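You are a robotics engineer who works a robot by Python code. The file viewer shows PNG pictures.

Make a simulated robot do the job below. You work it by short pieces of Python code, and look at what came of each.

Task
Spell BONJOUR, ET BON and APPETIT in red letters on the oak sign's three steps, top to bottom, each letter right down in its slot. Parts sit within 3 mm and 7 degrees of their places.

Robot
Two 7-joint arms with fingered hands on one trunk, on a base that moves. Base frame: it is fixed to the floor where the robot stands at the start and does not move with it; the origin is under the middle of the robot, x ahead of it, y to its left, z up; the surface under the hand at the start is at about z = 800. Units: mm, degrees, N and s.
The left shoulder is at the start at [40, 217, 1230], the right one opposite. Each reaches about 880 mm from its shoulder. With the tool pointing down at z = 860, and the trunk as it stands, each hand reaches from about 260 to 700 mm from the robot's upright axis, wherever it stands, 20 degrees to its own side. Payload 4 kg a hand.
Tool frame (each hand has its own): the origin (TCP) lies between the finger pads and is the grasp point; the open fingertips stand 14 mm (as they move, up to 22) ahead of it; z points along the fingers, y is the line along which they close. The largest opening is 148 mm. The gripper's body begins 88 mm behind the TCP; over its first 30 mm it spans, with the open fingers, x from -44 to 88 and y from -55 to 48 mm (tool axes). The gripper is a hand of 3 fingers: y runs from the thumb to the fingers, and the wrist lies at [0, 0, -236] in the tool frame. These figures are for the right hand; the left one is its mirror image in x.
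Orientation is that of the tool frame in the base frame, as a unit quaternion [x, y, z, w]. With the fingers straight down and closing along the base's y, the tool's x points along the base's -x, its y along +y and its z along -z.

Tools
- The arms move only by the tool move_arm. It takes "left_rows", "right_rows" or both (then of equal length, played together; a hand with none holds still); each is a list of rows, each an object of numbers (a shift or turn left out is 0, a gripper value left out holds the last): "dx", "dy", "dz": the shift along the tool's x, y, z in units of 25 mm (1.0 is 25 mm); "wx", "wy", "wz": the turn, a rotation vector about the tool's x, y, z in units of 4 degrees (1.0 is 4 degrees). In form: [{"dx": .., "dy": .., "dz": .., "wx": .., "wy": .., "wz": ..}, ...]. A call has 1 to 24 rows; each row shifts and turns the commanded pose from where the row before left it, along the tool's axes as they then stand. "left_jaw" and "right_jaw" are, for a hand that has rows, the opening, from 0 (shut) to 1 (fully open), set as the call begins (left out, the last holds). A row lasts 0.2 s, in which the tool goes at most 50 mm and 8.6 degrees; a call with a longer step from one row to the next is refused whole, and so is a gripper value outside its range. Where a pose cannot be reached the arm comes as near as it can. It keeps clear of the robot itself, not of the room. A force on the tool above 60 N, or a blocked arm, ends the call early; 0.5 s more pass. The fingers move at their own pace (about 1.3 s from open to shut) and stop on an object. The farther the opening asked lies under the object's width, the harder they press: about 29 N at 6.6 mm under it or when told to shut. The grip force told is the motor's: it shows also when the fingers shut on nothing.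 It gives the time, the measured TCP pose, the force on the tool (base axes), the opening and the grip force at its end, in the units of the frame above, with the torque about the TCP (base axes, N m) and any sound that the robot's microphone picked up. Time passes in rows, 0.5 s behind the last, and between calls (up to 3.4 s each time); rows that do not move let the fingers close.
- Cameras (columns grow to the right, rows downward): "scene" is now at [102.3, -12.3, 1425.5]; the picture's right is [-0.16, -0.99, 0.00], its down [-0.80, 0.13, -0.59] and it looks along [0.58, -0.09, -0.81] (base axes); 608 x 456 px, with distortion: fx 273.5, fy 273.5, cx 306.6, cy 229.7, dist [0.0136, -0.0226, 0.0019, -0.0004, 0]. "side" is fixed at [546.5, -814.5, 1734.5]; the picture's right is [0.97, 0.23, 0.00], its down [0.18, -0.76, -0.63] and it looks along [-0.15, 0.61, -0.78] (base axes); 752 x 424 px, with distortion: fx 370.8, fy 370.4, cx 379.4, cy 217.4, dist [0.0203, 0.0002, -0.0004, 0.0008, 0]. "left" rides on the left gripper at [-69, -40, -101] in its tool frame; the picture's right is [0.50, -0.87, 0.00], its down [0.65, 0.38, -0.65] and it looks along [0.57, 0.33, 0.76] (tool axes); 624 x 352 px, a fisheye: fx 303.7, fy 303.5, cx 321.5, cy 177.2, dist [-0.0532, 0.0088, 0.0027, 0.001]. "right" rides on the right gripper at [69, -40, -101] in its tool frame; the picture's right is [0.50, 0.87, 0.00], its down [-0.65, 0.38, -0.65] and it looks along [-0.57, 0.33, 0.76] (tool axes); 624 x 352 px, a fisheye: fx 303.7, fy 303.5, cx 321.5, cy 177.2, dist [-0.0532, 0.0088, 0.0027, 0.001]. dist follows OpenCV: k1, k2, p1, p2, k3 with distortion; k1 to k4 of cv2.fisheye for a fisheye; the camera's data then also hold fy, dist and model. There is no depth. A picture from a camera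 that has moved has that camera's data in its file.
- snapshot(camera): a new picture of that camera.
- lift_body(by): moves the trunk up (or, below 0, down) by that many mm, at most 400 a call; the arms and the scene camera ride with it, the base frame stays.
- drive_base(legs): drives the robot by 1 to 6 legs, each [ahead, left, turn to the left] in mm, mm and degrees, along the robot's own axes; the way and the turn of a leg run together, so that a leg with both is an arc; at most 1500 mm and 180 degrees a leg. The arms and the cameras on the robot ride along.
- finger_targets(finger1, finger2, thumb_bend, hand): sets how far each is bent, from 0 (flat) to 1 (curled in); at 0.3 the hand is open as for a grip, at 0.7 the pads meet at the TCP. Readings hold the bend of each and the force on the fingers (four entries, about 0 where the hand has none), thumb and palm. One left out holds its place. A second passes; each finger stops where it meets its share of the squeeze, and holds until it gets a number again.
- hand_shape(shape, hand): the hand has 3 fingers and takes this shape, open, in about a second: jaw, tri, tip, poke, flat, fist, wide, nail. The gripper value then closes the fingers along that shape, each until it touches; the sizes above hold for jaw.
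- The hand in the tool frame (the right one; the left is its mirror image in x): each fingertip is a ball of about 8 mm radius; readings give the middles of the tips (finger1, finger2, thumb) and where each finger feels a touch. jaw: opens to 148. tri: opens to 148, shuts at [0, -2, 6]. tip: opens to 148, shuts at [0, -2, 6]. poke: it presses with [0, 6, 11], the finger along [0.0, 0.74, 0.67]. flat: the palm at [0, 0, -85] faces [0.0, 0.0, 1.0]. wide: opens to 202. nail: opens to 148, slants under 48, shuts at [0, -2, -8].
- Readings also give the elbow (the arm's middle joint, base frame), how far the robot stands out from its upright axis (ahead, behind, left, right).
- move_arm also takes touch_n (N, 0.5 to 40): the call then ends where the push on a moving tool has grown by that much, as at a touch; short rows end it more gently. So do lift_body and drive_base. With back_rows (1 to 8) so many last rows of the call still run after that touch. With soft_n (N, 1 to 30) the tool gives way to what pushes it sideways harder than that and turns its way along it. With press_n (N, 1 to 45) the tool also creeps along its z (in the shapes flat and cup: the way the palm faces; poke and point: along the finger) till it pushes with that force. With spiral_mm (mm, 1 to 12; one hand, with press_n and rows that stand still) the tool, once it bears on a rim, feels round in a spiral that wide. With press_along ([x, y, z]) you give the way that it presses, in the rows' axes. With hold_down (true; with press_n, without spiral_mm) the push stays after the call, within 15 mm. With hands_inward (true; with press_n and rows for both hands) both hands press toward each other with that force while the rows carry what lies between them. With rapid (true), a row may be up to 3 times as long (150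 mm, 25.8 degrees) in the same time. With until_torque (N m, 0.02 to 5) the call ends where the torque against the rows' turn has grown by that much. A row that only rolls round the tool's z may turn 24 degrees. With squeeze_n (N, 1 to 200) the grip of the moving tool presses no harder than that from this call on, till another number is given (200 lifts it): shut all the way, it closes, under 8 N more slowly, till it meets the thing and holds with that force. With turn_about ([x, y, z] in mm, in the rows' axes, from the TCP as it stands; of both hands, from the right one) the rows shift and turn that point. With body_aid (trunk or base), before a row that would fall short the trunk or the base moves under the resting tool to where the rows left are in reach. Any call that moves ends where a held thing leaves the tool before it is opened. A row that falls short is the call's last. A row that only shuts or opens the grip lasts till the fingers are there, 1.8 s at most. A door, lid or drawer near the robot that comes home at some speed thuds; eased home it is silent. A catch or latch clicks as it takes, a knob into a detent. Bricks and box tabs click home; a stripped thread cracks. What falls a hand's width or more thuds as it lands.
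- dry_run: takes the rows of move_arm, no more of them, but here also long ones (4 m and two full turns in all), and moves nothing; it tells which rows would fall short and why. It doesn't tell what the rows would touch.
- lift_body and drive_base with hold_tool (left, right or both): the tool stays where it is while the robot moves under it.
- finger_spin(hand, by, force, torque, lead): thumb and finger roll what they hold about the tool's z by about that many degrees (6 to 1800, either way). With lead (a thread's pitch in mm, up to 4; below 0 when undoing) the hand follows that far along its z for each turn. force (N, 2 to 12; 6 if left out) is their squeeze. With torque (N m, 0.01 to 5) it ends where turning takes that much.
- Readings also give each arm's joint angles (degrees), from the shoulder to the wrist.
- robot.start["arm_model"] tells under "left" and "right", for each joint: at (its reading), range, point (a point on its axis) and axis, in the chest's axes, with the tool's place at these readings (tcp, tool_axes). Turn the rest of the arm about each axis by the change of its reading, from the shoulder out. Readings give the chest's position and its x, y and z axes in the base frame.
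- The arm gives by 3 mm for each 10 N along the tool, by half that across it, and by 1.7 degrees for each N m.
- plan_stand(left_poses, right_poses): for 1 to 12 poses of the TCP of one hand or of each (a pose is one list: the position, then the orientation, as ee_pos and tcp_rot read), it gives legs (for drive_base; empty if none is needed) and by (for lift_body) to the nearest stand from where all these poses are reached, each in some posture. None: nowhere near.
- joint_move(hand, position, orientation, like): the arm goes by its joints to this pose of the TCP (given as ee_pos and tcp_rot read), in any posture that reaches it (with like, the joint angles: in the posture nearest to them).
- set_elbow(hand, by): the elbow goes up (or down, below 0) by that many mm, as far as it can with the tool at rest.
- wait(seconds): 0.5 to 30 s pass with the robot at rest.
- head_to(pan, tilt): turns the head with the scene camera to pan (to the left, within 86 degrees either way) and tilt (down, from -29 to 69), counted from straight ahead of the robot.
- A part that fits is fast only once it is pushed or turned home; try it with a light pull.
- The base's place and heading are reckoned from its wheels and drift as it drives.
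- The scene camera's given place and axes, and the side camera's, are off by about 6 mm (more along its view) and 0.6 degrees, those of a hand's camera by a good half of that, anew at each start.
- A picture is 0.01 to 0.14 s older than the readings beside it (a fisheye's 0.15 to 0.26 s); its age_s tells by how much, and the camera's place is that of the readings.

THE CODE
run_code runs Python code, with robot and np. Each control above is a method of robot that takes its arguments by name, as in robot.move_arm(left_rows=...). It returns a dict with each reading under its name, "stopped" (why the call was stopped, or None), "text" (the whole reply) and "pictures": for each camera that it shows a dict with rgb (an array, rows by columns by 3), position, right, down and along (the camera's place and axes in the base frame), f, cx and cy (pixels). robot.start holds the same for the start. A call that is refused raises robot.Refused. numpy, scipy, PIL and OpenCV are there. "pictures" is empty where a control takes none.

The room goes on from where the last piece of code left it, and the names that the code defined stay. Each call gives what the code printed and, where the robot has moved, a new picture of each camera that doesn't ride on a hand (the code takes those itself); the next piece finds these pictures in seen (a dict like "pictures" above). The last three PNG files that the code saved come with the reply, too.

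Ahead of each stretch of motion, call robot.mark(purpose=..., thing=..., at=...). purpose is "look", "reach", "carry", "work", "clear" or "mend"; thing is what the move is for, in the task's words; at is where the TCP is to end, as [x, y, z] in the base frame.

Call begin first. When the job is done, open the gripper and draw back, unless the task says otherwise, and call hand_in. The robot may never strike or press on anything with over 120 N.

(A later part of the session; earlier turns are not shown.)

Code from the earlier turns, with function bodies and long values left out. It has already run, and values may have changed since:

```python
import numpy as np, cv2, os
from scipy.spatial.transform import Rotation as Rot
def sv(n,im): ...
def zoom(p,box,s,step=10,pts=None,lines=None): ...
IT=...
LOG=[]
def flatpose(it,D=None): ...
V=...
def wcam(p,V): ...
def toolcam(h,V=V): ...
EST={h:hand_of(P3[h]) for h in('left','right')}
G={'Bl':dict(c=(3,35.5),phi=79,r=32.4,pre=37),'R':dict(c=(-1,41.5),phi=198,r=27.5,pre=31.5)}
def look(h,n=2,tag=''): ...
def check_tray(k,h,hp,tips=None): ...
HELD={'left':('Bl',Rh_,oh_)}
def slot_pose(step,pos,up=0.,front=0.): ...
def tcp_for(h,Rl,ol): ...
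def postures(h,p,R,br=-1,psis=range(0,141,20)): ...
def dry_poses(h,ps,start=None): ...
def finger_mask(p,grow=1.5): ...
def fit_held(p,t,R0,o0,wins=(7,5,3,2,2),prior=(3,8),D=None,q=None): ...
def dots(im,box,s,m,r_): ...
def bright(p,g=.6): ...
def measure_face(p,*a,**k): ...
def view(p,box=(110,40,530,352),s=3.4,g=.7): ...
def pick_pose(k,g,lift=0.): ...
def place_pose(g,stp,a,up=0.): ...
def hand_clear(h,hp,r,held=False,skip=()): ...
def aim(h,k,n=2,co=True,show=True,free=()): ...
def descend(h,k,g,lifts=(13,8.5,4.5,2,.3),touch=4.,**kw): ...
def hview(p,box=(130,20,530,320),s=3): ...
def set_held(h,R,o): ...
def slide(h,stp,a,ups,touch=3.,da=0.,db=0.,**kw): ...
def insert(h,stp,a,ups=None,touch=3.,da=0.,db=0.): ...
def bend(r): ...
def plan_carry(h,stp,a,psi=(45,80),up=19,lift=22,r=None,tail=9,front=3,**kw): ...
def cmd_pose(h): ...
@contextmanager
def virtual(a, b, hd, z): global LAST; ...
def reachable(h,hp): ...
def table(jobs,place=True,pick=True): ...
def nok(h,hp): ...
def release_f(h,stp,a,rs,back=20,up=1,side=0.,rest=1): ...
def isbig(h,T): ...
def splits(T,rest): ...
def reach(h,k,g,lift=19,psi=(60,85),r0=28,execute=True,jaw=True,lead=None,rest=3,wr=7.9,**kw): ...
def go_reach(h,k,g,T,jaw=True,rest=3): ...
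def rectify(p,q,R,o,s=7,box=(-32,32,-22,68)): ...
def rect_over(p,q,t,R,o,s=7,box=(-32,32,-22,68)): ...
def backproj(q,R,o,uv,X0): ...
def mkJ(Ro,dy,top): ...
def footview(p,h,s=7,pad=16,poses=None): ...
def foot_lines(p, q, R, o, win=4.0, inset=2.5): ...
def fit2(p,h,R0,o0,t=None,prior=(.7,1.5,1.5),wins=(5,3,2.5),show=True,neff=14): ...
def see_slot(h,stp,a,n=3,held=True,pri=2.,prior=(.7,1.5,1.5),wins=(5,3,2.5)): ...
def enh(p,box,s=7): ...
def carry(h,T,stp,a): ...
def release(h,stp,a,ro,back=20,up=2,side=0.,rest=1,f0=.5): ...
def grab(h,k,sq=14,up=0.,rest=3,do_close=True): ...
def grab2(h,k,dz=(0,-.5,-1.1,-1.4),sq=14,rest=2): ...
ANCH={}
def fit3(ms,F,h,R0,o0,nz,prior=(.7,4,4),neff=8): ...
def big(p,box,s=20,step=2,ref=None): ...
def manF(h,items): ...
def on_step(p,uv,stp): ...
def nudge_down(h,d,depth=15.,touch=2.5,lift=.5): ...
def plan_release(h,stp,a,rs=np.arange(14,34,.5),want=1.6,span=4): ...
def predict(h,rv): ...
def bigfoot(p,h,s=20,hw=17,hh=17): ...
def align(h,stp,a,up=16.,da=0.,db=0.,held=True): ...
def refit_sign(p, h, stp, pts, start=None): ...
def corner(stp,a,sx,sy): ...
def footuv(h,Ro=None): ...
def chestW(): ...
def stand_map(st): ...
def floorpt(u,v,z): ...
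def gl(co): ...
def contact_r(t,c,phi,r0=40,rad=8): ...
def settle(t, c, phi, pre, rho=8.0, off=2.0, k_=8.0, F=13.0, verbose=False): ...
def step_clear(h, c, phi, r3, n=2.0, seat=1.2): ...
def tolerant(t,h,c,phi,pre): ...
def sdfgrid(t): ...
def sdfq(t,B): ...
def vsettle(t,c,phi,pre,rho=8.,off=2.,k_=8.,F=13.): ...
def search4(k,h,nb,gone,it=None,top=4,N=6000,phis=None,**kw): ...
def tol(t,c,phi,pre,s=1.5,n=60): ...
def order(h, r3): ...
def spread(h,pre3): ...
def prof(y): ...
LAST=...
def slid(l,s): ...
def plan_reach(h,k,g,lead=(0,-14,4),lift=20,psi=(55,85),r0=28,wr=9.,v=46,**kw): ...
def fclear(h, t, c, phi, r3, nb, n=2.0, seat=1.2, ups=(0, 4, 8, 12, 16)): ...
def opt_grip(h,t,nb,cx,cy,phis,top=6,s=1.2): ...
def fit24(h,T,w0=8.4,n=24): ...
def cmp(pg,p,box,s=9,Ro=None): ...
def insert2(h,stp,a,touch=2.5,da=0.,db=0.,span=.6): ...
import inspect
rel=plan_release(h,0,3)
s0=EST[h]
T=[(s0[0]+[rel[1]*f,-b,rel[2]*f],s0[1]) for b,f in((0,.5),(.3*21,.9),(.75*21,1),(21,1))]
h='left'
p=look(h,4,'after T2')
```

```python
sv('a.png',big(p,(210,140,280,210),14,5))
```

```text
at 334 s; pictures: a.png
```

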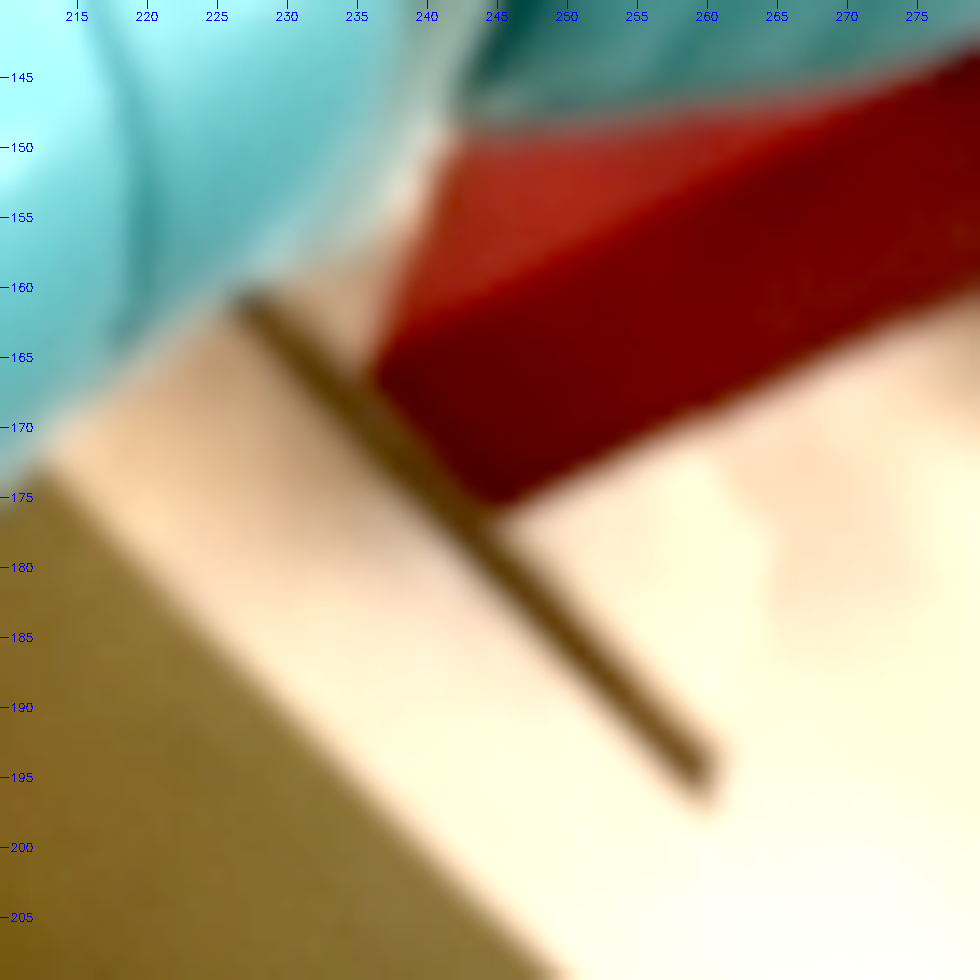

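```python
h='left'; k='E1'
G['E1']=dict(G['E2'])
table([('left','E1',G['E1']['c'],116,0,0)])
print(contact_r('E',G['E1']['c'],116,r0=[27.5,23,46]))
tol('E',G['E1']['c'],116,[27.5,23,46])
tol('E',G['E1']['c'],116,[20,20,46])
print(fclear('left','E',(-19.2,33.6),116,[10,10,40],(None,None)))
postures('left',*pick_pose(k,G[k],20))
print('place'); postures('left',*place_pose(G[k],0,0))
for l in LOG[-3:]: print(l if not isinstance(l,dict) else list(l.keys()))
```

```text
l E1 116 (0, 0) | pick psi 15-120 q4 36 q7 -102..-116 | place psi 30-115 q4 119 q7 -72..39 | back psi 35-95 q
[(19.8, [-27.9, 51.4], 44.5), (15.5, [-27.9, 20.7], -3.8), (39.7, [20.4, 30.8], 19.3)]
E (-19.2, 33.6) 116 bad 0 slide 1.3 rot 2.5 fmin 4.0 end [-19.9  33.8] +- [0.9 0.8] 117.5 +- 0.8 r [14.8 10.5 36.9]
E (-19.2, 33.6) 116 bad 32 slide 1.9 rot 4.0 fmin 4.1 end [-20.2  33.8] +- [0.6 0.8] 118.1 +- 0.7 r [13.4 10.1 37. ]
[[35.6 30.  -4.5]
 [ 3.2 30.  -3.3]
 [20.6 30.   0. ]]
  psi 0 [  75.   20.    5.   37.   60. -147. -104.] margin 17.0 clear (107, 69)
  psi 20 [  76.   25.  -14.   37.   79. -144.  -99.] margin 20.0 clear (116, 69)
  psi 40 [  78.   30.  -35.   37.   94. -137.  -98.] margin 27.0 clear (126, 69)
  psi 60 [  83.   34.  -56.   37.  108. -127. -100.] margin 35.0 clear (137, 69)
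  psi 80 [  89.   36.  -79.   37.  120. -117. -104.] margin 35.0 clear (146, 69)
  psi 100 [  96.   36. -102.   37.  134. -106. -109.] margin 30.0 clear (152, 69)
  psi 120 [ 102.   34. -125.   37.  149.  -97. -116.] margin 15.0 clear (149, 69)
  psi 140 [ 106.   30. -147.   37.  165.  -90. -124.] margin -1.0 clear (143, 69)
place
  psi 0 [  10.   -7.  -36.  119.  -32.  -62. -103.] margin 16.0 clear (-68, 10)
  psi 20 [ 20.   4. -49. 119. -27. -80. -83.] margin 25.0 clear (-21, 10)
  psi 40 [ 32.  12. -64. 119. -17. -98. -62.] margin 25.0 clear (23, 10)
  psi 60 [  47.   16.  -81.  119.   -2. -116.  -40.] margin 25.0 clear (35, 10)
  psi 80 [  63.   16.  -99.  119.   18. -134.  -13.] margin 25.0 clear (35, 10)
  psi 100 [  77.   12. -116.  119.   43. -150.   17.] margin 14.0 clear (35, 10)
  psi 120 [  90.    4. -131.  119.   67. -160.   46.] margin 4.0 clear (35, 10)
  psi 140 [ 100.   -7. -144.  119.   79. -154.   62.] margin 3.0 clear (35, 10)
['position', 'right', 'down', 'along', 'f', 'cx', 'cy', 'fy', 'dist', 'model', 'age_s', 'rgb', 'cam', 'tag', 't', 'stand', 'tcp', 'tips', 'gone', 'id', 'occ', 'pri', 'fimg', 'limg', 'F', 'held', 'bq', 'meas']
['position', 'right', 'down', 'along', 'f', 'cx', 'cy', 'fy', 'dist', 'model', 'age_s', 'rgb', 'cam', 'tag', 't', 'stand', 'tcp', 'tips', 'gone', 'id']
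['position', 'right', 'down', 'along', 'f', 'cx', 'cy', 'fy', 'dist', 'model', 'age_s', 'rgb', 'cam', 'tag', 't', 'stand', 'tcp', 'tips', 'gone', 'id', 'bq']
at 334 s; pictures: none, as the robot has not moved
```

```python
h='left'; k='E1'; g=G[k]
T=plan_reach(h,k,g,lead=(-4,-14,6),lift=20,psi=(55,85),r0=25)
print(dry_poses(h,T if len(T)<=24 else T[:23]+T[-1:],EST[h]))
```

```text
cost 26.8 {'rows': 15.0, 'len': 8.9, 'joints': 2.7} psi 66 extra 0 q [  86   35  -63   36  113 -126 -100] x [ -2 -38  97 -24  16 -13 -16 -33  10   6   2   0 -11   0   2  -1  -3  -1]
0 [143 -19 892] z [ 0.01  1.   -0.07] [  76  -12 -106  103   60 -157   -9] psi 90 arm (13, 45) hand (19.8, '@T2') err 0
3 [ 34 -33 892] z [ 0.08  0.89 -0.45] [  81    8  -93  128   80 -149  -20] psi 86 arm (44, 83) hand (48.5, 'sign') err 0
6 [-84 -40 879] z [-0.04  0.62 -0.78] [  85   26  -82  130  103 -136  -39] psi 83 arm (119, 103) hand (49.7, 'sign') err 0
9 [-202  -25  869] z [-0.16  0.25 -0.95] [  87   38  -78  113  123 -133  -57] psi 81 arm (147, 78) hand (32.1, 'sign') err 0
12 [-320   22  864] z [-0.07 -0.04 -1.  ] [  86   43  -74   82  134 -136  -73] psi 77 arm (156, 89) hand (41.7, 'T1') err 1
15 [-421   89  853] z [-0.   -0.02 -1.  ] [  84   37  -64   46  118 -130  -93] psi 67 arm (144, 84) hand (22.3, 'E1') err 1
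17 [-438  101  837] z [-0. -0. -1.] [  84   35  -62   37  111 -124 -101] psi 65 arm (139, 68) hand (6.4, 'E1') err 1
min clearance (22.3, 'E1') rows 18 min margin [83. 11. 41. 12. 30.  7. 71.] max step 12.0 arm [ 4 45]
every row is in reach
at 334 s; pictures: scene, side
```

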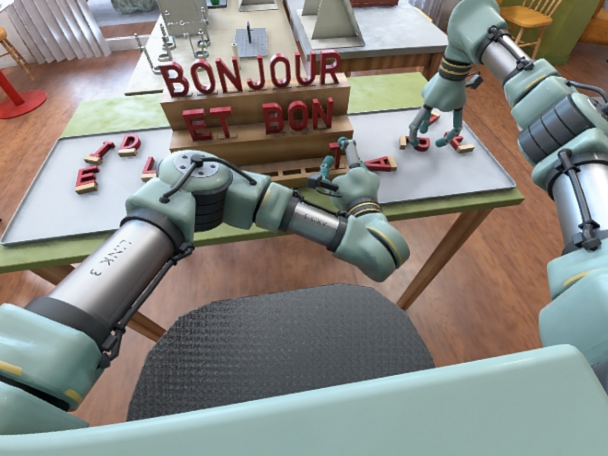

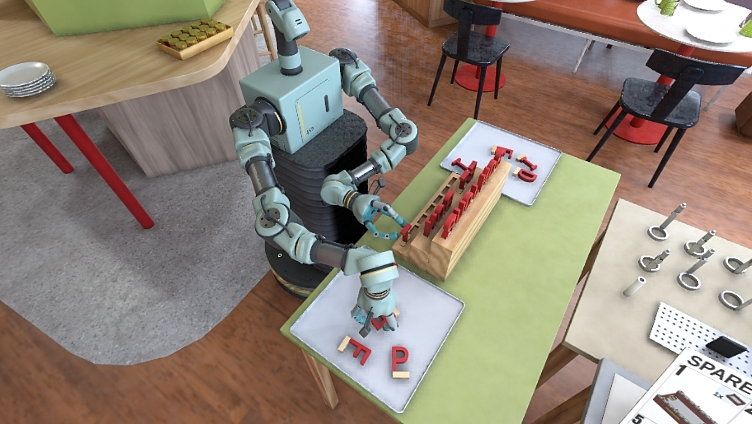

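```python
go_reach(h,k,g,T,jaw=False,rest=0)
spread(h,order(h,(27.5,23,46)))
p=aim(h,k)
print(check_tray(k,h,pick_pose(k,g)))
Rl,ol=flatpose(IT[k])
sv('b.png',np.hstack([hview(p,(150,30,500,300),7/3),rect_over(p,wcam(p,V),'E',Rl,ol,7)]))
```

```text
t 339.2 stopped: None | chest z 1056.7
  left abz [-438.4  100.4  836.5] F [-0.4, 0.1, -0.5] gap 34.4 grip 0.0 q [  86   36  -70   38  115 -121 -102] elbow [-412. -181. 1047.]
     ff [0. 0. 0.] tips [[-21.8, 13.8, 5.8], [21.7, 11.5, 6.0], [-0.1, -24.5, 6.2]] touch None
t 340.6 stopped: None | chest z 1056.7
  left abz [-438.   100.4  836.4] F [-0.01, 0.03, 0.07] gap 31.0 grip 0.1 q [  86   36  -70   38  115 -121 -102] elbow [-412. -181. 1047.]
     ff [0. 0. 0.] tips [[-21.1, 12.5, 6.4], [40.6, 22.9, 6.6], [0.3, -28.1, 6.5]] touch None
 aim [(None, 26, 0.18), ('T1', 87, 0.21), ('E1', 183, 0.18), ('L', 103, 0.2), ('D', 128, 0.29)] 
   pic [ 1.6 -1.8  0.3 -0.1  0.1  0.1] sd [0.5 0.3 0.2] off plan [-1.3  0.6 -1.1] [ 0.1 -0.1 -0.2] letter moved {'E1': array([-0.2,  0.3, -0.2])}
(array([4.6, 6.6, 3.1]), [[-32.7, 13.1, -5.8], [27.3, 30.8, -6.0], [-31.2, 59.0, -5.9]])
Traceback (most recent call last):
  File "code271", line 6, in <module>
    sv('b.png',np.hstack([hview(p,(150,30,500,300),7/3),rect_over(p,wcam(p,V),'E',Rl,ol,7)]))
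                          ~~~~~^^^^^^^^^^^^^^^^^^^^^^^^
  File "code83", line 11, in hview
    k,R,o=p['held'][:3]; return zoom(bright(p,.75),box,s,0,lines=letter_lines(toolcam(p['cam']),IT[k][0],R,o,back=False))
          ~^^^^^^^^
KeyError: 'held'
at 341 s; pictures: scene, side
```

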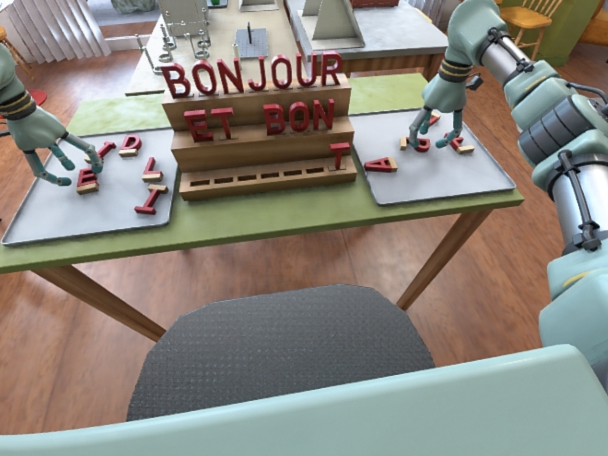

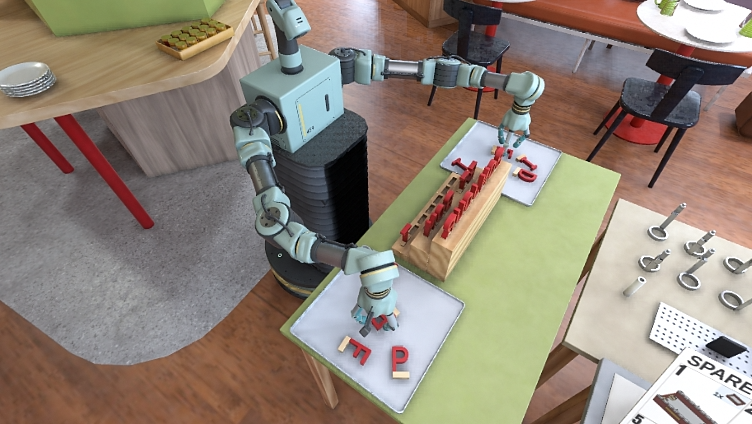

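```python
sv('b.png',rect_over(p,wcam(p,V),'E',Rl,ol,7)); sv('a.png',zoom(bright(p,.75),(100,0,560,352),2,0))
```

```text
at 341 s; pictures: b.png, a.png
```

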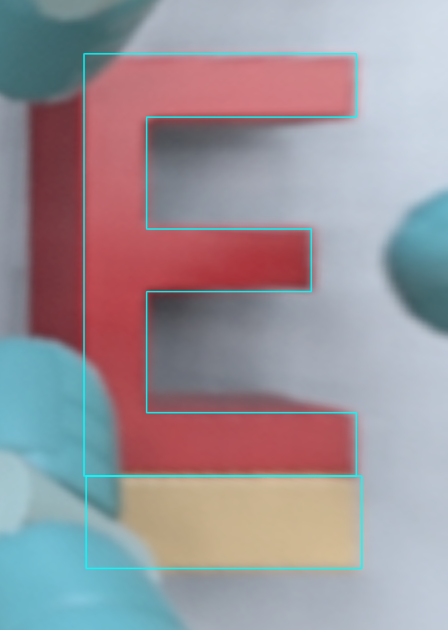

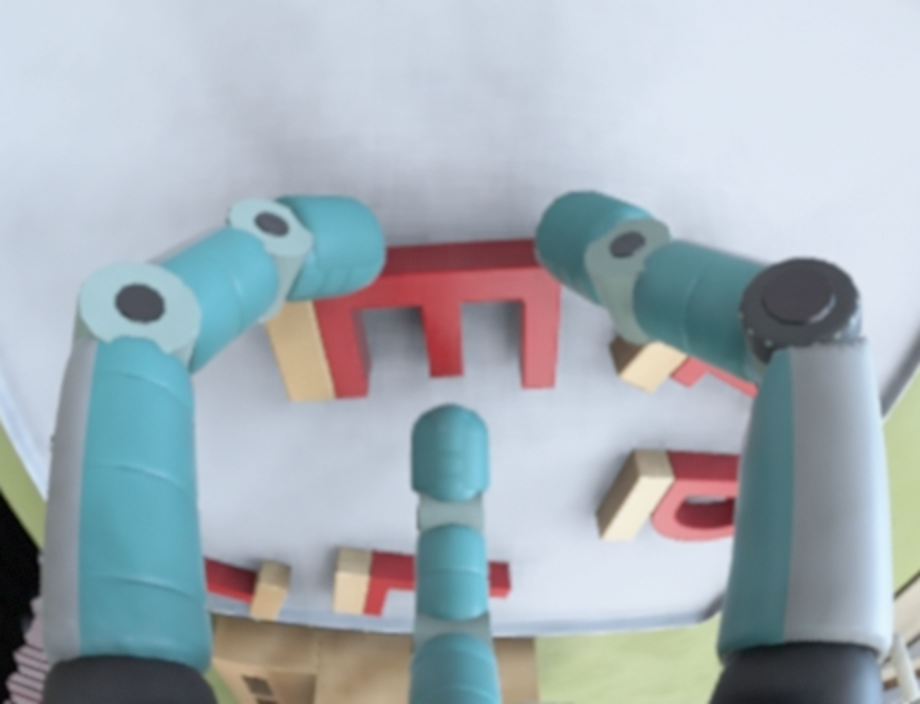

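```python
r=descend(h,k,g,lifts=(13,8.5,4.5,1.5))
if not r['stopped']:
    p=grab2(h,k,dz=(-.2,-.6,-1,-1.3),sq=13)
```

```text
t 341.9 stopped: None | chest z 1056.7
  left abz [-435.8  100.6  820. ] F [-1.0, 0.3, 0.3] gap 31.0 grip 0.1 q [  84   36  -70   39  114 -119 -102] elbow [-411. -180. 1038.]
     ff [0.1 0.2 0. ] tips [[-21.1, 12.5, 6.4], [40.6, 22.9, 6.6], [0.3, -28.1, 6.5]] touch None
t 343.9 stopped: None | chest z 1056.7
  left abz [-436.7  101.5  818.6] F [-0.19, -0.5, 1.57] gap 22.4 grip 12.7 q [  84   36  -69   38  114 -118 -103] elbow [-412. -180. 1035.]
     ff [ 9.8 13.8 11. ] tips [[-6.4, 1.0, 3.9], [32.7, 19.8, 5.6], [0.6, -9.1, 4.6]] touch [[-2.6, 0.1, 3.9], [28.9, 16.5, 6.2], [2.0, -4.8, 3.8]]
 grab E1 [('L', 100)] hand off plan [1.1 0.5 1.4]
   shift in closing [-4.6  0.3  0. ] [ 0.   0.  -7.9]
Traceback (most recent call last):
  File "code273", line 3, in <module>
    p=grab2(h,k,dz=(-.2,-.6,-1,-1.3),sq=13)
  File "code139", line 6, in grab2
    s0=EST[h]; run({h:[(s0[0]+[0,0,d],s0[1]) for d in dz]},jaw={h:0},rest=rest,squeeze_n=sq); return grab(h,k,do_close=False)
                                                                                                     ~~~~^^^^^^^^^^^^^^^^^^^^
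ValueError: matmul: Input operand 1 has a mismatch in its core dimension 0, with gufunc signature (n?,k),(k,m?)->(n?,m?) (size 3 is different from 0)
at 344 s; pictures: scene, side
```

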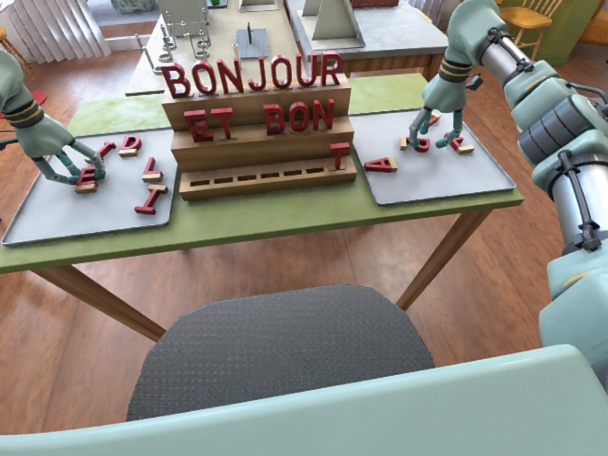

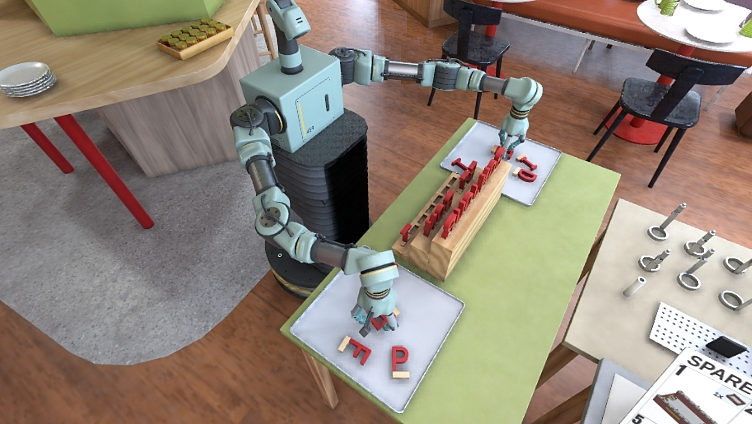

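```python
p=LOG[-1]; print(p['tag'])
k_,R0,o0=HELD[h]
p['held']=(k,R0,o0)
sv('b.png',np.hstack([hview(p,(150,30,500,300),7/3),rect_over(p,toolcam(h),'E',R0,o0,7)]))
```

```text
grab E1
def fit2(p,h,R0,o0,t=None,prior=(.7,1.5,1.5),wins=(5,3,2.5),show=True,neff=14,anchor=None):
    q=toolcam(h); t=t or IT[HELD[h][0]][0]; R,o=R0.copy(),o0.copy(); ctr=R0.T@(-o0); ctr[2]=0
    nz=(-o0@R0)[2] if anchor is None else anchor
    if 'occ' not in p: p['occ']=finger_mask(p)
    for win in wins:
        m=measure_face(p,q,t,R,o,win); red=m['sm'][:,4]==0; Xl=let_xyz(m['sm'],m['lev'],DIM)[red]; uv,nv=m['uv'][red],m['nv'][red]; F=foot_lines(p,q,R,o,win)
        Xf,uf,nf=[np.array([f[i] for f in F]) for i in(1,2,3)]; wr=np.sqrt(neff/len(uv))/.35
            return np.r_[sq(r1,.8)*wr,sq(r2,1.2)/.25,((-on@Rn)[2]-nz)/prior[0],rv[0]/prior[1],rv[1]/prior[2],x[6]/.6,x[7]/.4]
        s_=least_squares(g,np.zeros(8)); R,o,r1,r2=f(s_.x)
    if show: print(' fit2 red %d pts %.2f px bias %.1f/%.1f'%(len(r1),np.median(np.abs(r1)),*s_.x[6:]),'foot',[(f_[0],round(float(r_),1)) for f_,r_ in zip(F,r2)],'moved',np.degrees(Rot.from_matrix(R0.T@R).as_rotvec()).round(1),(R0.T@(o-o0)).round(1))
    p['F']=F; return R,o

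at 344 s; pictures: b.png
```

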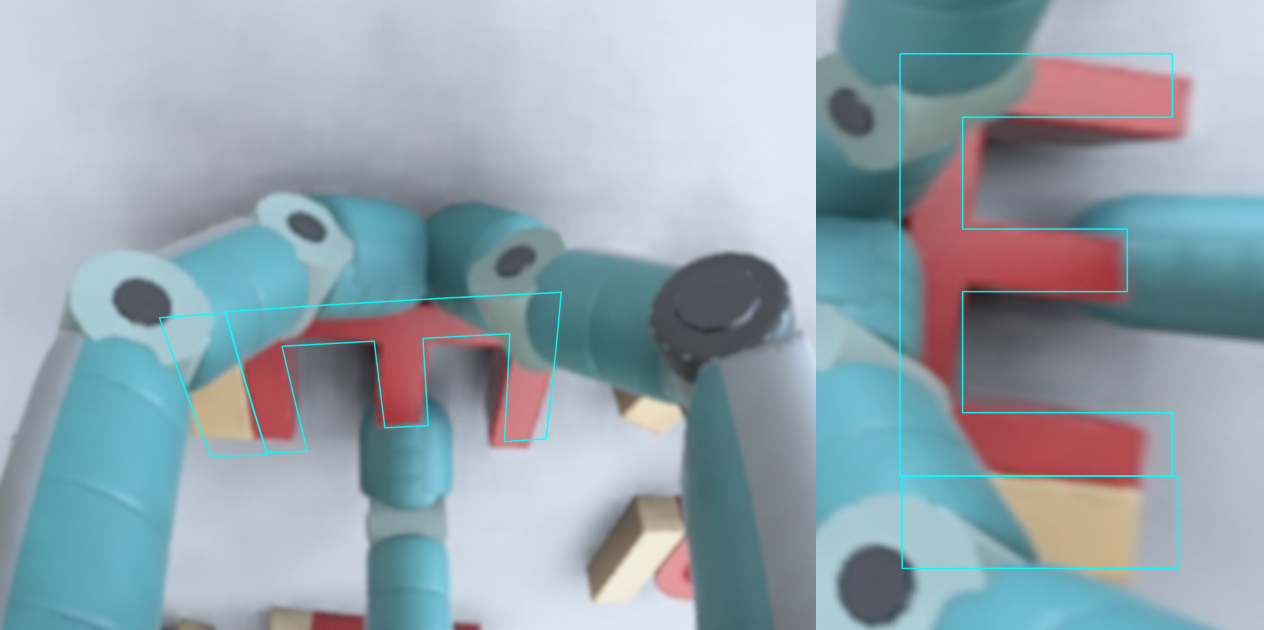

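```python
R1,o1,m,r_=fit_held(p,'E',R0,o0,wins=(10,7,5,3),prior=(.05,.2))
R1=R0@Rot.from_rotvec([0,0,Rot.from_matrix(R0.T@R1).as_rotvec()[2]]).as_matrix(); o1=o0+R0@((R0.T@(o1-o0))*[1,1,0])
print((R0.T@(o1-o0)).round(1),np.degrees(Rot.from_matrix(R0.T@R1).as_rotvec()).round(1),len(r_),np.median(np.abs(r_)))
p['held']=(k,R1,o1)
sv('b.png',np.hstack([hview(p,(150,30,500,300),7/3),rect_over(p,toolcam(h),'E',R1,o1,7)]))
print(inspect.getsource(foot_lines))
print((-o1@R1).round(1),((np.array(LAST[h+'_fingertips'])-o1)@R1).round(1).tolist())
sv('a.png',big(p,(220,170,290,240),14,5))
```

```text
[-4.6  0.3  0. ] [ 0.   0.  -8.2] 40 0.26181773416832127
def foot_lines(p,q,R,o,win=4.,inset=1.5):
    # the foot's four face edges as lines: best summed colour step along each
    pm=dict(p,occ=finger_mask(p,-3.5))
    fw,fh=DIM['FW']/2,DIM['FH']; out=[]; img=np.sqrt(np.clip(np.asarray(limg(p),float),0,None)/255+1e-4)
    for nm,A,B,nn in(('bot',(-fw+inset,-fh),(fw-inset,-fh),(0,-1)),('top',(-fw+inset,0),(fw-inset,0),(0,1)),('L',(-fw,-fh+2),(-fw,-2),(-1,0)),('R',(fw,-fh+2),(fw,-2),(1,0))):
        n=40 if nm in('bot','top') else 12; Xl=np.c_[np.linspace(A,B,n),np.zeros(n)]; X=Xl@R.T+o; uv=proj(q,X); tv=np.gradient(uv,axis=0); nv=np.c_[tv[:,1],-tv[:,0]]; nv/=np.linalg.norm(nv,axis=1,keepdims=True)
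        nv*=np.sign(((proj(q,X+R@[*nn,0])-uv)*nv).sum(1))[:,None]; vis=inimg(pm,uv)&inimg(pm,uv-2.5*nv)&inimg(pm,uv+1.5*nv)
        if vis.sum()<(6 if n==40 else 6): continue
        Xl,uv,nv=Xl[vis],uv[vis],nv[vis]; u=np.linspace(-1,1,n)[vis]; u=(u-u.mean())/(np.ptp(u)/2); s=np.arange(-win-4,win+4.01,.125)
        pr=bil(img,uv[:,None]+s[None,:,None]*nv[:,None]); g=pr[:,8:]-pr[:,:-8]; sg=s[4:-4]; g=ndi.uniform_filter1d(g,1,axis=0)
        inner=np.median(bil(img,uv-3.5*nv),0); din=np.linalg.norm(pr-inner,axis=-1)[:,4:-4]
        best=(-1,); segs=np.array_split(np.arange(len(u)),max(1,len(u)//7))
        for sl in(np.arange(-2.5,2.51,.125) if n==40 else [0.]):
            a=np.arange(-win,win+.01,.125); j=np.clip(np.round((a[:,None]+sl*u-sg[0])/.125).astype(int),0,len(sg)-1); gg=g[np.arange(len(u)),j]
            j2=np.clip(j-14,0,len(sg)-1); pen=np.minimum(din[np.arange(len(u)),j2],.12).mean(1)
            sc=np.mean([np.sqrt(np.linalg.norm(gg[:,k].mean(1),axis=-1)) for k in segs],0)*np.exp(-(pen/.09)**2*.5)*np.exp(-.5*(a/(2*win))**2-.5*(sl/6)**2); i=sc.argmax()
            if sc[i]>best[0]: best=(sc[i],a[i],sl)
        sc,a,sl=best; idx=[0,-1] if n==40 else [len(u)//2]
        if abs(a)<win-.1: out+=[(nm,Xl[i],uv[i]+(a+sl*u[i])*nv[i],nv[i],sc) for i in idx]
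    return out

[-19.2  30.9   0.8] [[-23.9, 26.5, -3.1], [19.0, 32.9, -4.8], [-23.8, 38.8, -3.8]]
at 344 s; pictures: b.png, a.png
```

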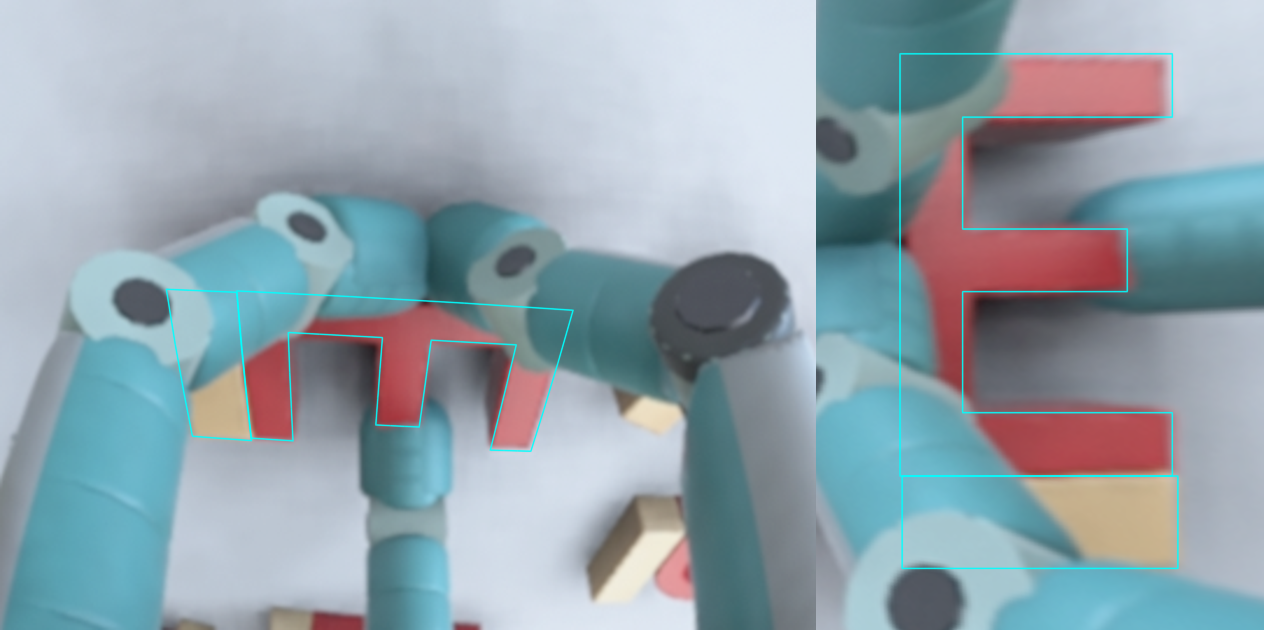

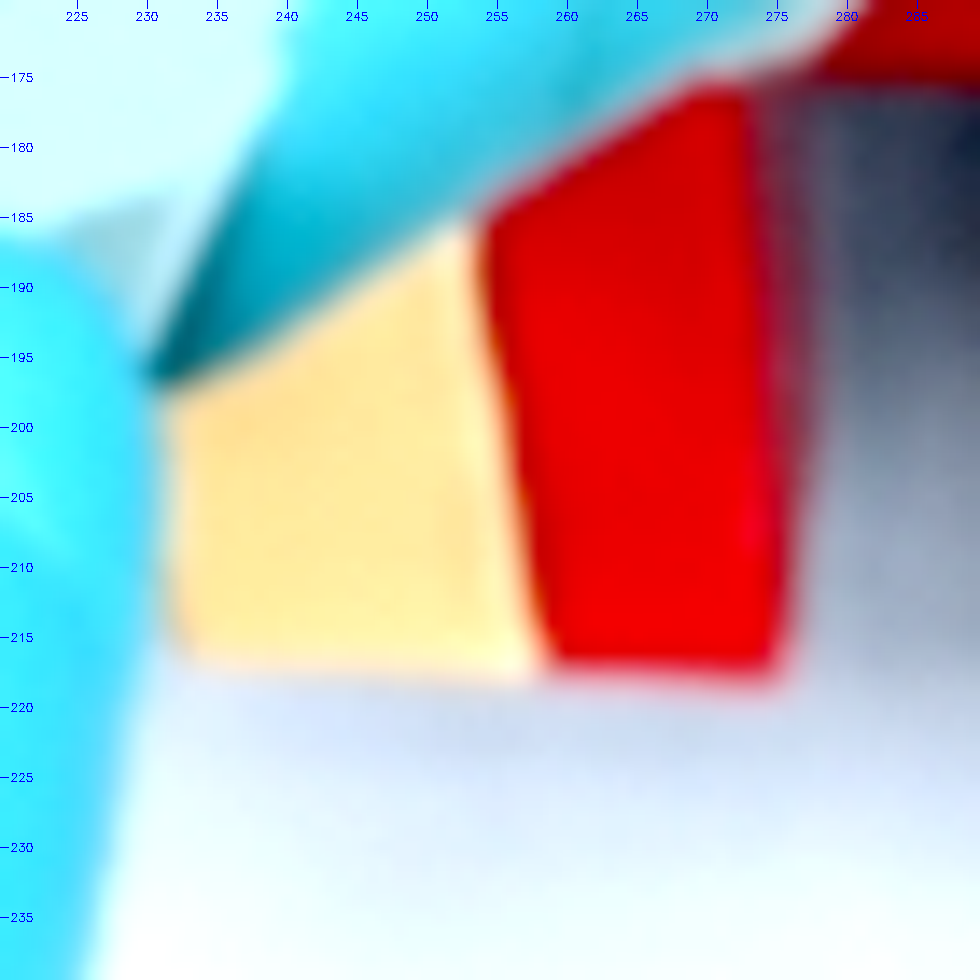

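```python
src=inspect.getsource(fit2).replace("Xf,uf,nf=[np.array([f[i] for f in F]) for i in(1,2,3)]; wr=","F=F or [('-',Xl[0],uv[0],np.zeros(2),0)]; Xf,uf,nf=[np.array([f[i] for f in F]) for i in(1,2,3)]; wr=")
import linecache
def redef(src,name):
    fn='redef_'+name; linecache.cache[fn]=(len(src),None,src.splitlines(True),fn); exec(compile(src,fn,'exec'),globals())
redef(src,'fit2')
p['occ']=finger_mask(p,-2.5)
set_held(h,R1,o1)
ms=[measure_face(p,toolcam(h),'E',R1,o1,3.)]
F=manF(h,[('R',(245,217.7)),('top',(255.3,198)),('top',(258,214)),('bot',(231.8,212))])
for nz in (0.8,2.):
    R2,o2=fit3(ms,F,h,R1,o1,nz,prior=(.5,2,2.5),neff=14)
    print(np.degrees(Rot.from_matrix(R1.T@R2).as_rotvec()).round(1))
R2,o2=fit3(ms,F,h,R1,o1,1.2,prior=(.6,2,2.5),neff=14)
p['held']=(k,R2,o2)
im=hview(p,(200,120,420,260),5); dots(im,(200,120,420,260),5,ms[0],np.zeros(len(ms[0]['uv'])))
sv('a.png',im); sv('b.png',rect_over(p,toolcam(h),'E',R2,o2,9))
```

```text
66 0.2 [ 1.1  0.7  0.5 -0.4  1.6  0.5  0.1  0.1] [('R', 0.1), ('top', 0.3), ('top', -0.3), ('bot', -0.1)] TCP in letter [-20.3  31.    0.9]
[-0.4  1.6  0.5]
66 0.16 [ 1.3  0.8  0.7 -0.5  1.1  0.3  0.1  0. ] [('R', 0.2), ('top', 0.4), ('top', -0.4), ('bot', -0.2)] TCP in letter [-20.5  30.9   1.4]
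[-0.5  1.1  0.3]
66 0.21 [ 1.2  0.7  0.5 -0.4  1.4  0.4  0.1  0.1] [('R', 0.1), ('top', 0.3), ('top', -0.4), ('bot', -0.1)] TCP in letter [-20.3  31.    1. ]
at 344 s; pictures: a.png, b.png
```

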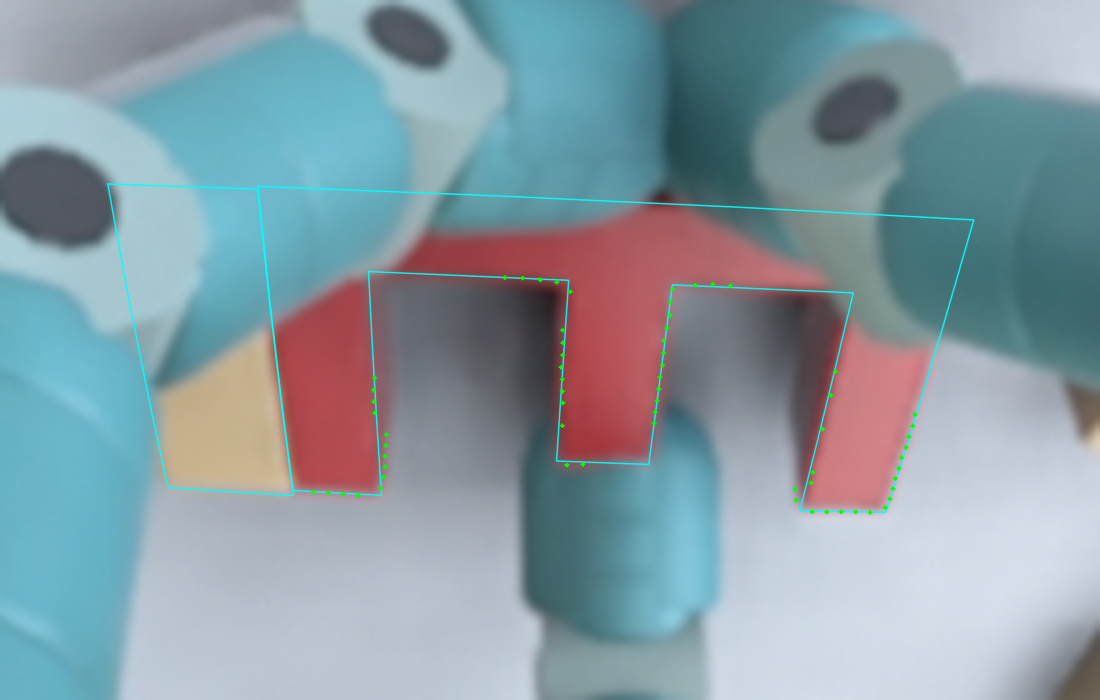

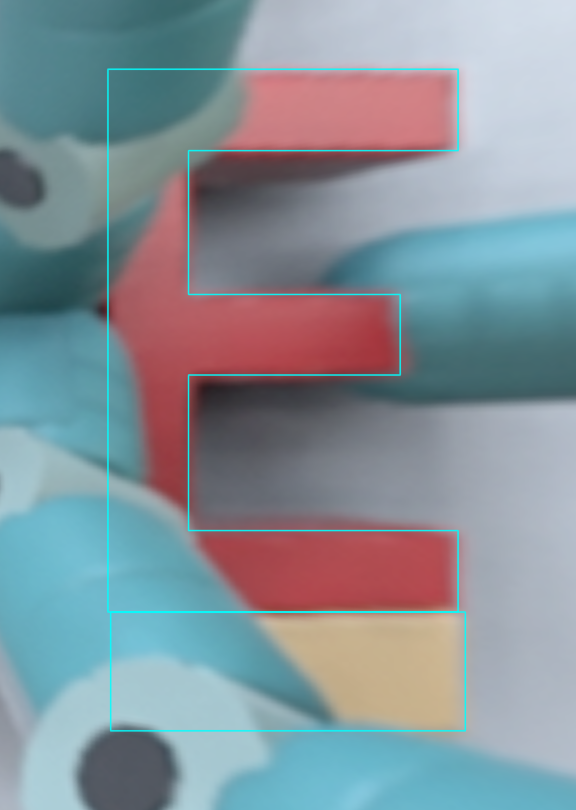

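```python
set_held(h,R2,o2); ANCH[h]=1.1
r3=np.linalg.norm(np.array(LAST[h+'_fingertips'])[:,:2],axis=1)
gp=tcp_for(h,*slot_pose(0,0,1.2)); print(hand_clear(h,gp,r3), hand_clear(h,gp,r3,skip=('sign',)))
postures(h,*gp,psis=(40,60,80,100))
T=plan_carry(h,0,0,psi=(55,85),gens=90,cmin=24)
T=fit24(h,T); print(len(T),dry_poses(h,T,EST[h]))
```

```text
(1.2, 'sign') (1.2, 'sign')
  psi 40 [ 31.  13. -64. 119. -18. -95. -55.] margin 25.0 clear (22, 8)
  psi 60 [  46.   17.  -81.  119.   -4. -113.  -33.] margin 25.0 clear (34, 8)
  psi 80 [  62.   17.  -99.  119.   15. -130.   -8.] margin 25.0 clear (34, 8)
  psi 100 [  77.   13. -116.  119.   38. -146.   22.] margin 18.0 clear (34, 8)
cost 21.0 {'rows': 11.6, 'len': 6.5, 'joints': 2.8, 'bend': 0.1} psi 74 extra 0 q [  60   17  -92  123   14 -129  -16] x [-31 -74  84   0  -1  -2 -11  27   5  -2  -1   0  -4  13   2   0  -1  -1]
0 [-437  101  825] z [-0. -0. -1.] [  85   36  -70   38  114 -120 -102] psi 72 arm (140, 57) hand (6.1, 'table') err 0
3 [-386  101  863] z [ 0.04  0.23 -0.97] [  82   46  -67   70  112 -110  -89] psi 72 arm (158, 93) hand (36.3, 'table') err 0
6 [-291   41  892] z [ 0.03  0.6  -0.8 ] [ 76  57 -66 116  88 -98 -60] psi 76 arm (171, 95) hand (38.0, 'T1') err 0
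9 [-176    4  908] z [ 0.04  0.87 -0.49] [  70   45  -73  139   60 -117  -28] psi 77 arm (106, 94) hand (31.2, 'sign') err 1
12 [-56  12 897] z [ 0.04  0.99 -0.11] [  61   24  -87  130   24 -127  -19] psi 74 arm (36, 47) hand (20.7, 'sign') err 1
15 [-20  13 881] z [0.02 1.   0.01] [  60   18  -93  121   13 -128  -15] psi 75 arm (35, 27) hand (5.4, 'sign') err 1
min clearance (5.4, 'sign') rows 16 min margin [84. 41. 54.  5. 49. 36. 70.] max step 17.0
16 every row is in reach
at 344 s; pictures: scene, side
```

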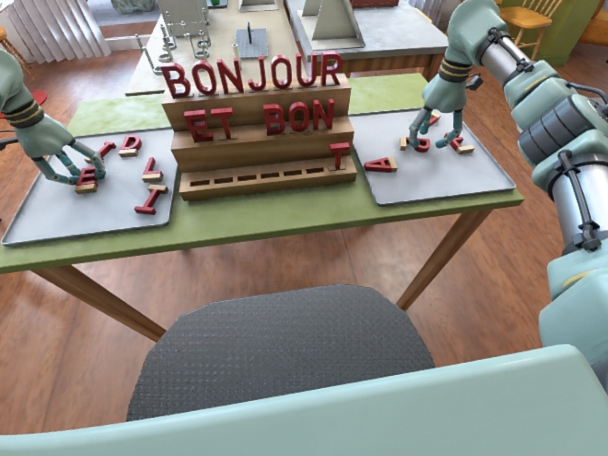

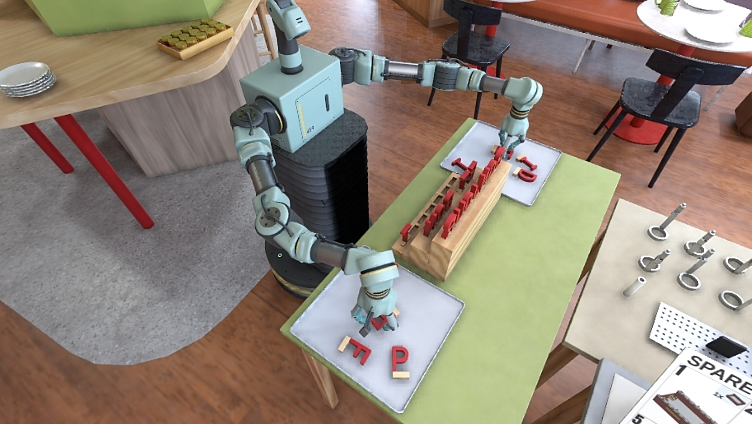

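```python
print(fclear(h,'E',(-20.3,31),124,[9.1,6.5,38.2],(None,None),n=1.))
p=carry(h,T,0,0)
```

```text
[[31.5 30.  -2.7]
 [ 1.7 30.  -5. ]
 [25.7 30.  -2.9]]
t 348.6 stopped: None | chest z 1055.0
  left abz [-21.3  11.5 881.9] F [-0.02, 0.15, -0.47] gap 21.6 grip 13.1 q [  60   18  -94  122   14 -129  -15] elbow [-304. -186.  876.]
     ff [10.9 13.9 10.4] tips [[-5.6, 2.4, 3.8], [32.7, 19.8, 5.6], [0.6, -9.1, 4.6]] touch [[-1.8, 1.9, 5.2], [28.5, 17.0, 6.2], [1.8, -4.8, 3.9]]
 fit2 red 45 pts 0.18 px bias 0.3/0.0 foot [('-', 0.0)] moved [-1.4  0.8  1.6] [ 0.6 -0.1  0.4]
 sign 60 pts 0.09 px pic [-1.   1.9  2.1 -0.1 -0.   0. ] sd [0.4 0.5 0.3] off plan [ 1.3 -3.  -0.3]
    foot bottom vs slot mouth (a,b,z) [ 2.  -3.8  5.2] tilt about a,b,z [-1.5 -1.5  1. ]
at 349 s; pictures: scene, side, b.png, a.png
```

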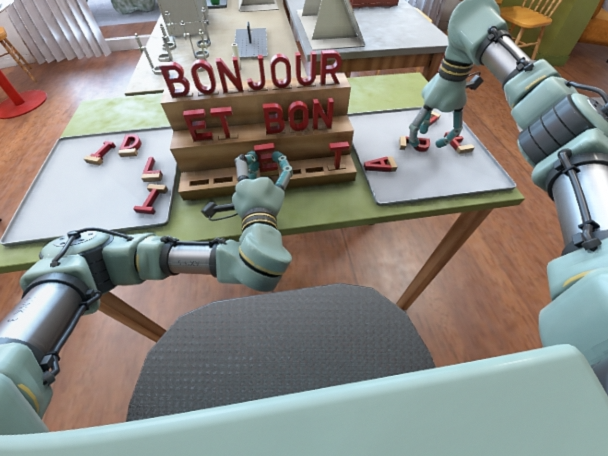

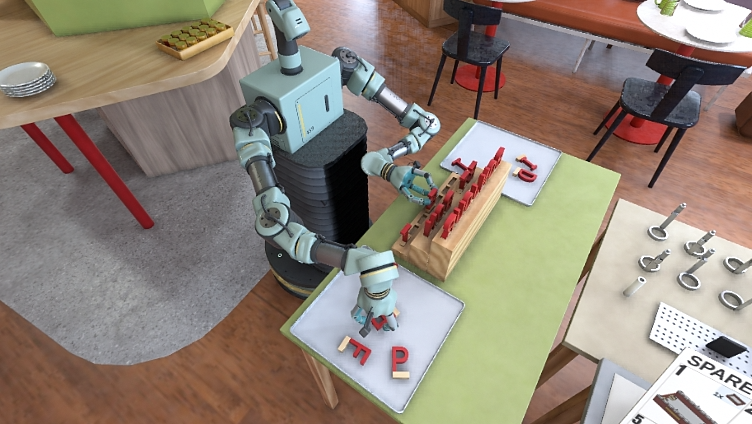

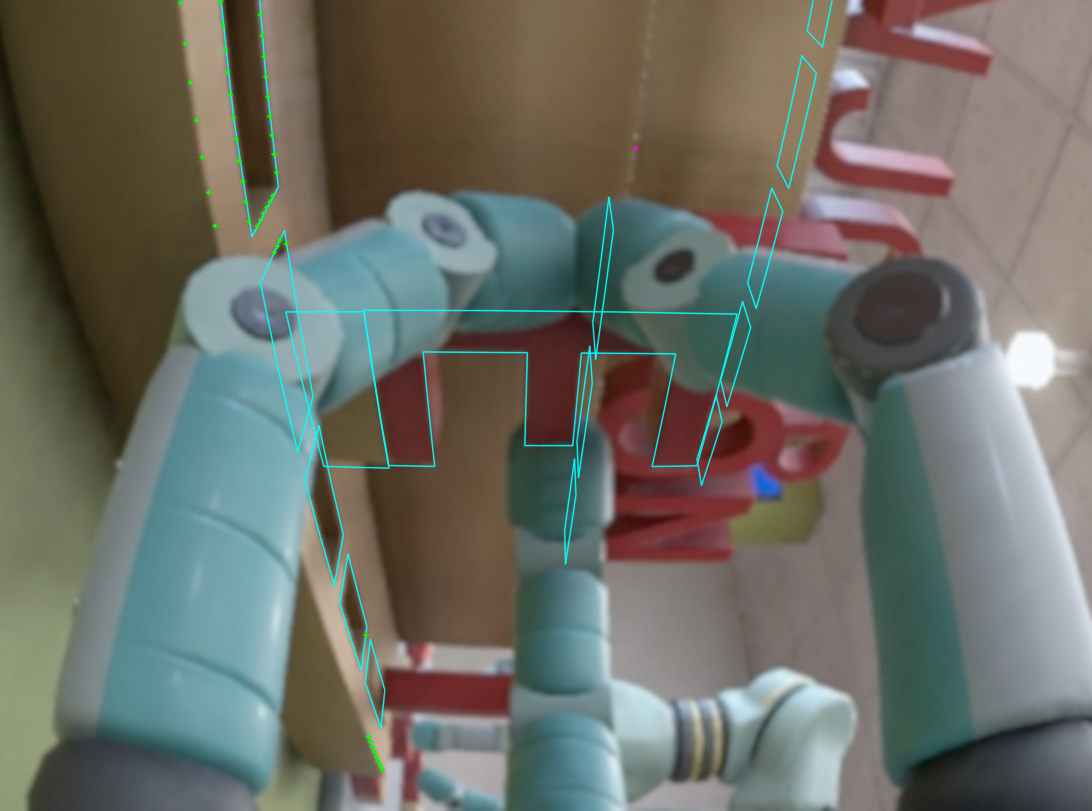

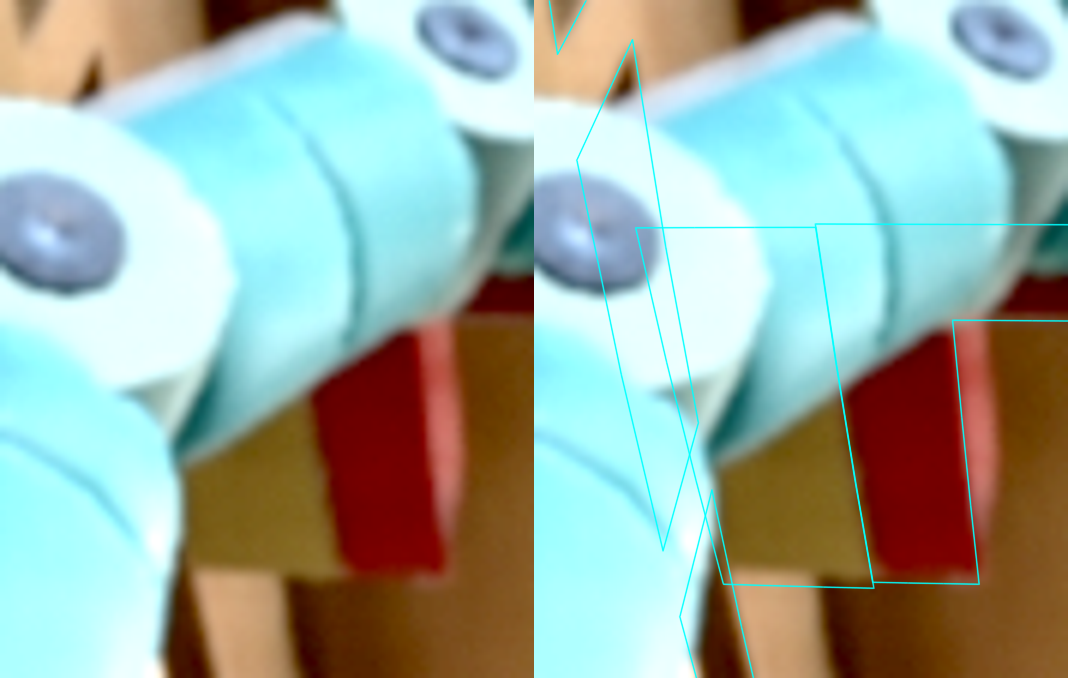

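```python
sv('a.png',big(p,(222,165,292,235),14,5))
sv('b.png',big(p,(300,150,400,235),11,5,ref=(305,170,385,215)))
```

```text
at 349 s; pictures: a.png, b.png
```

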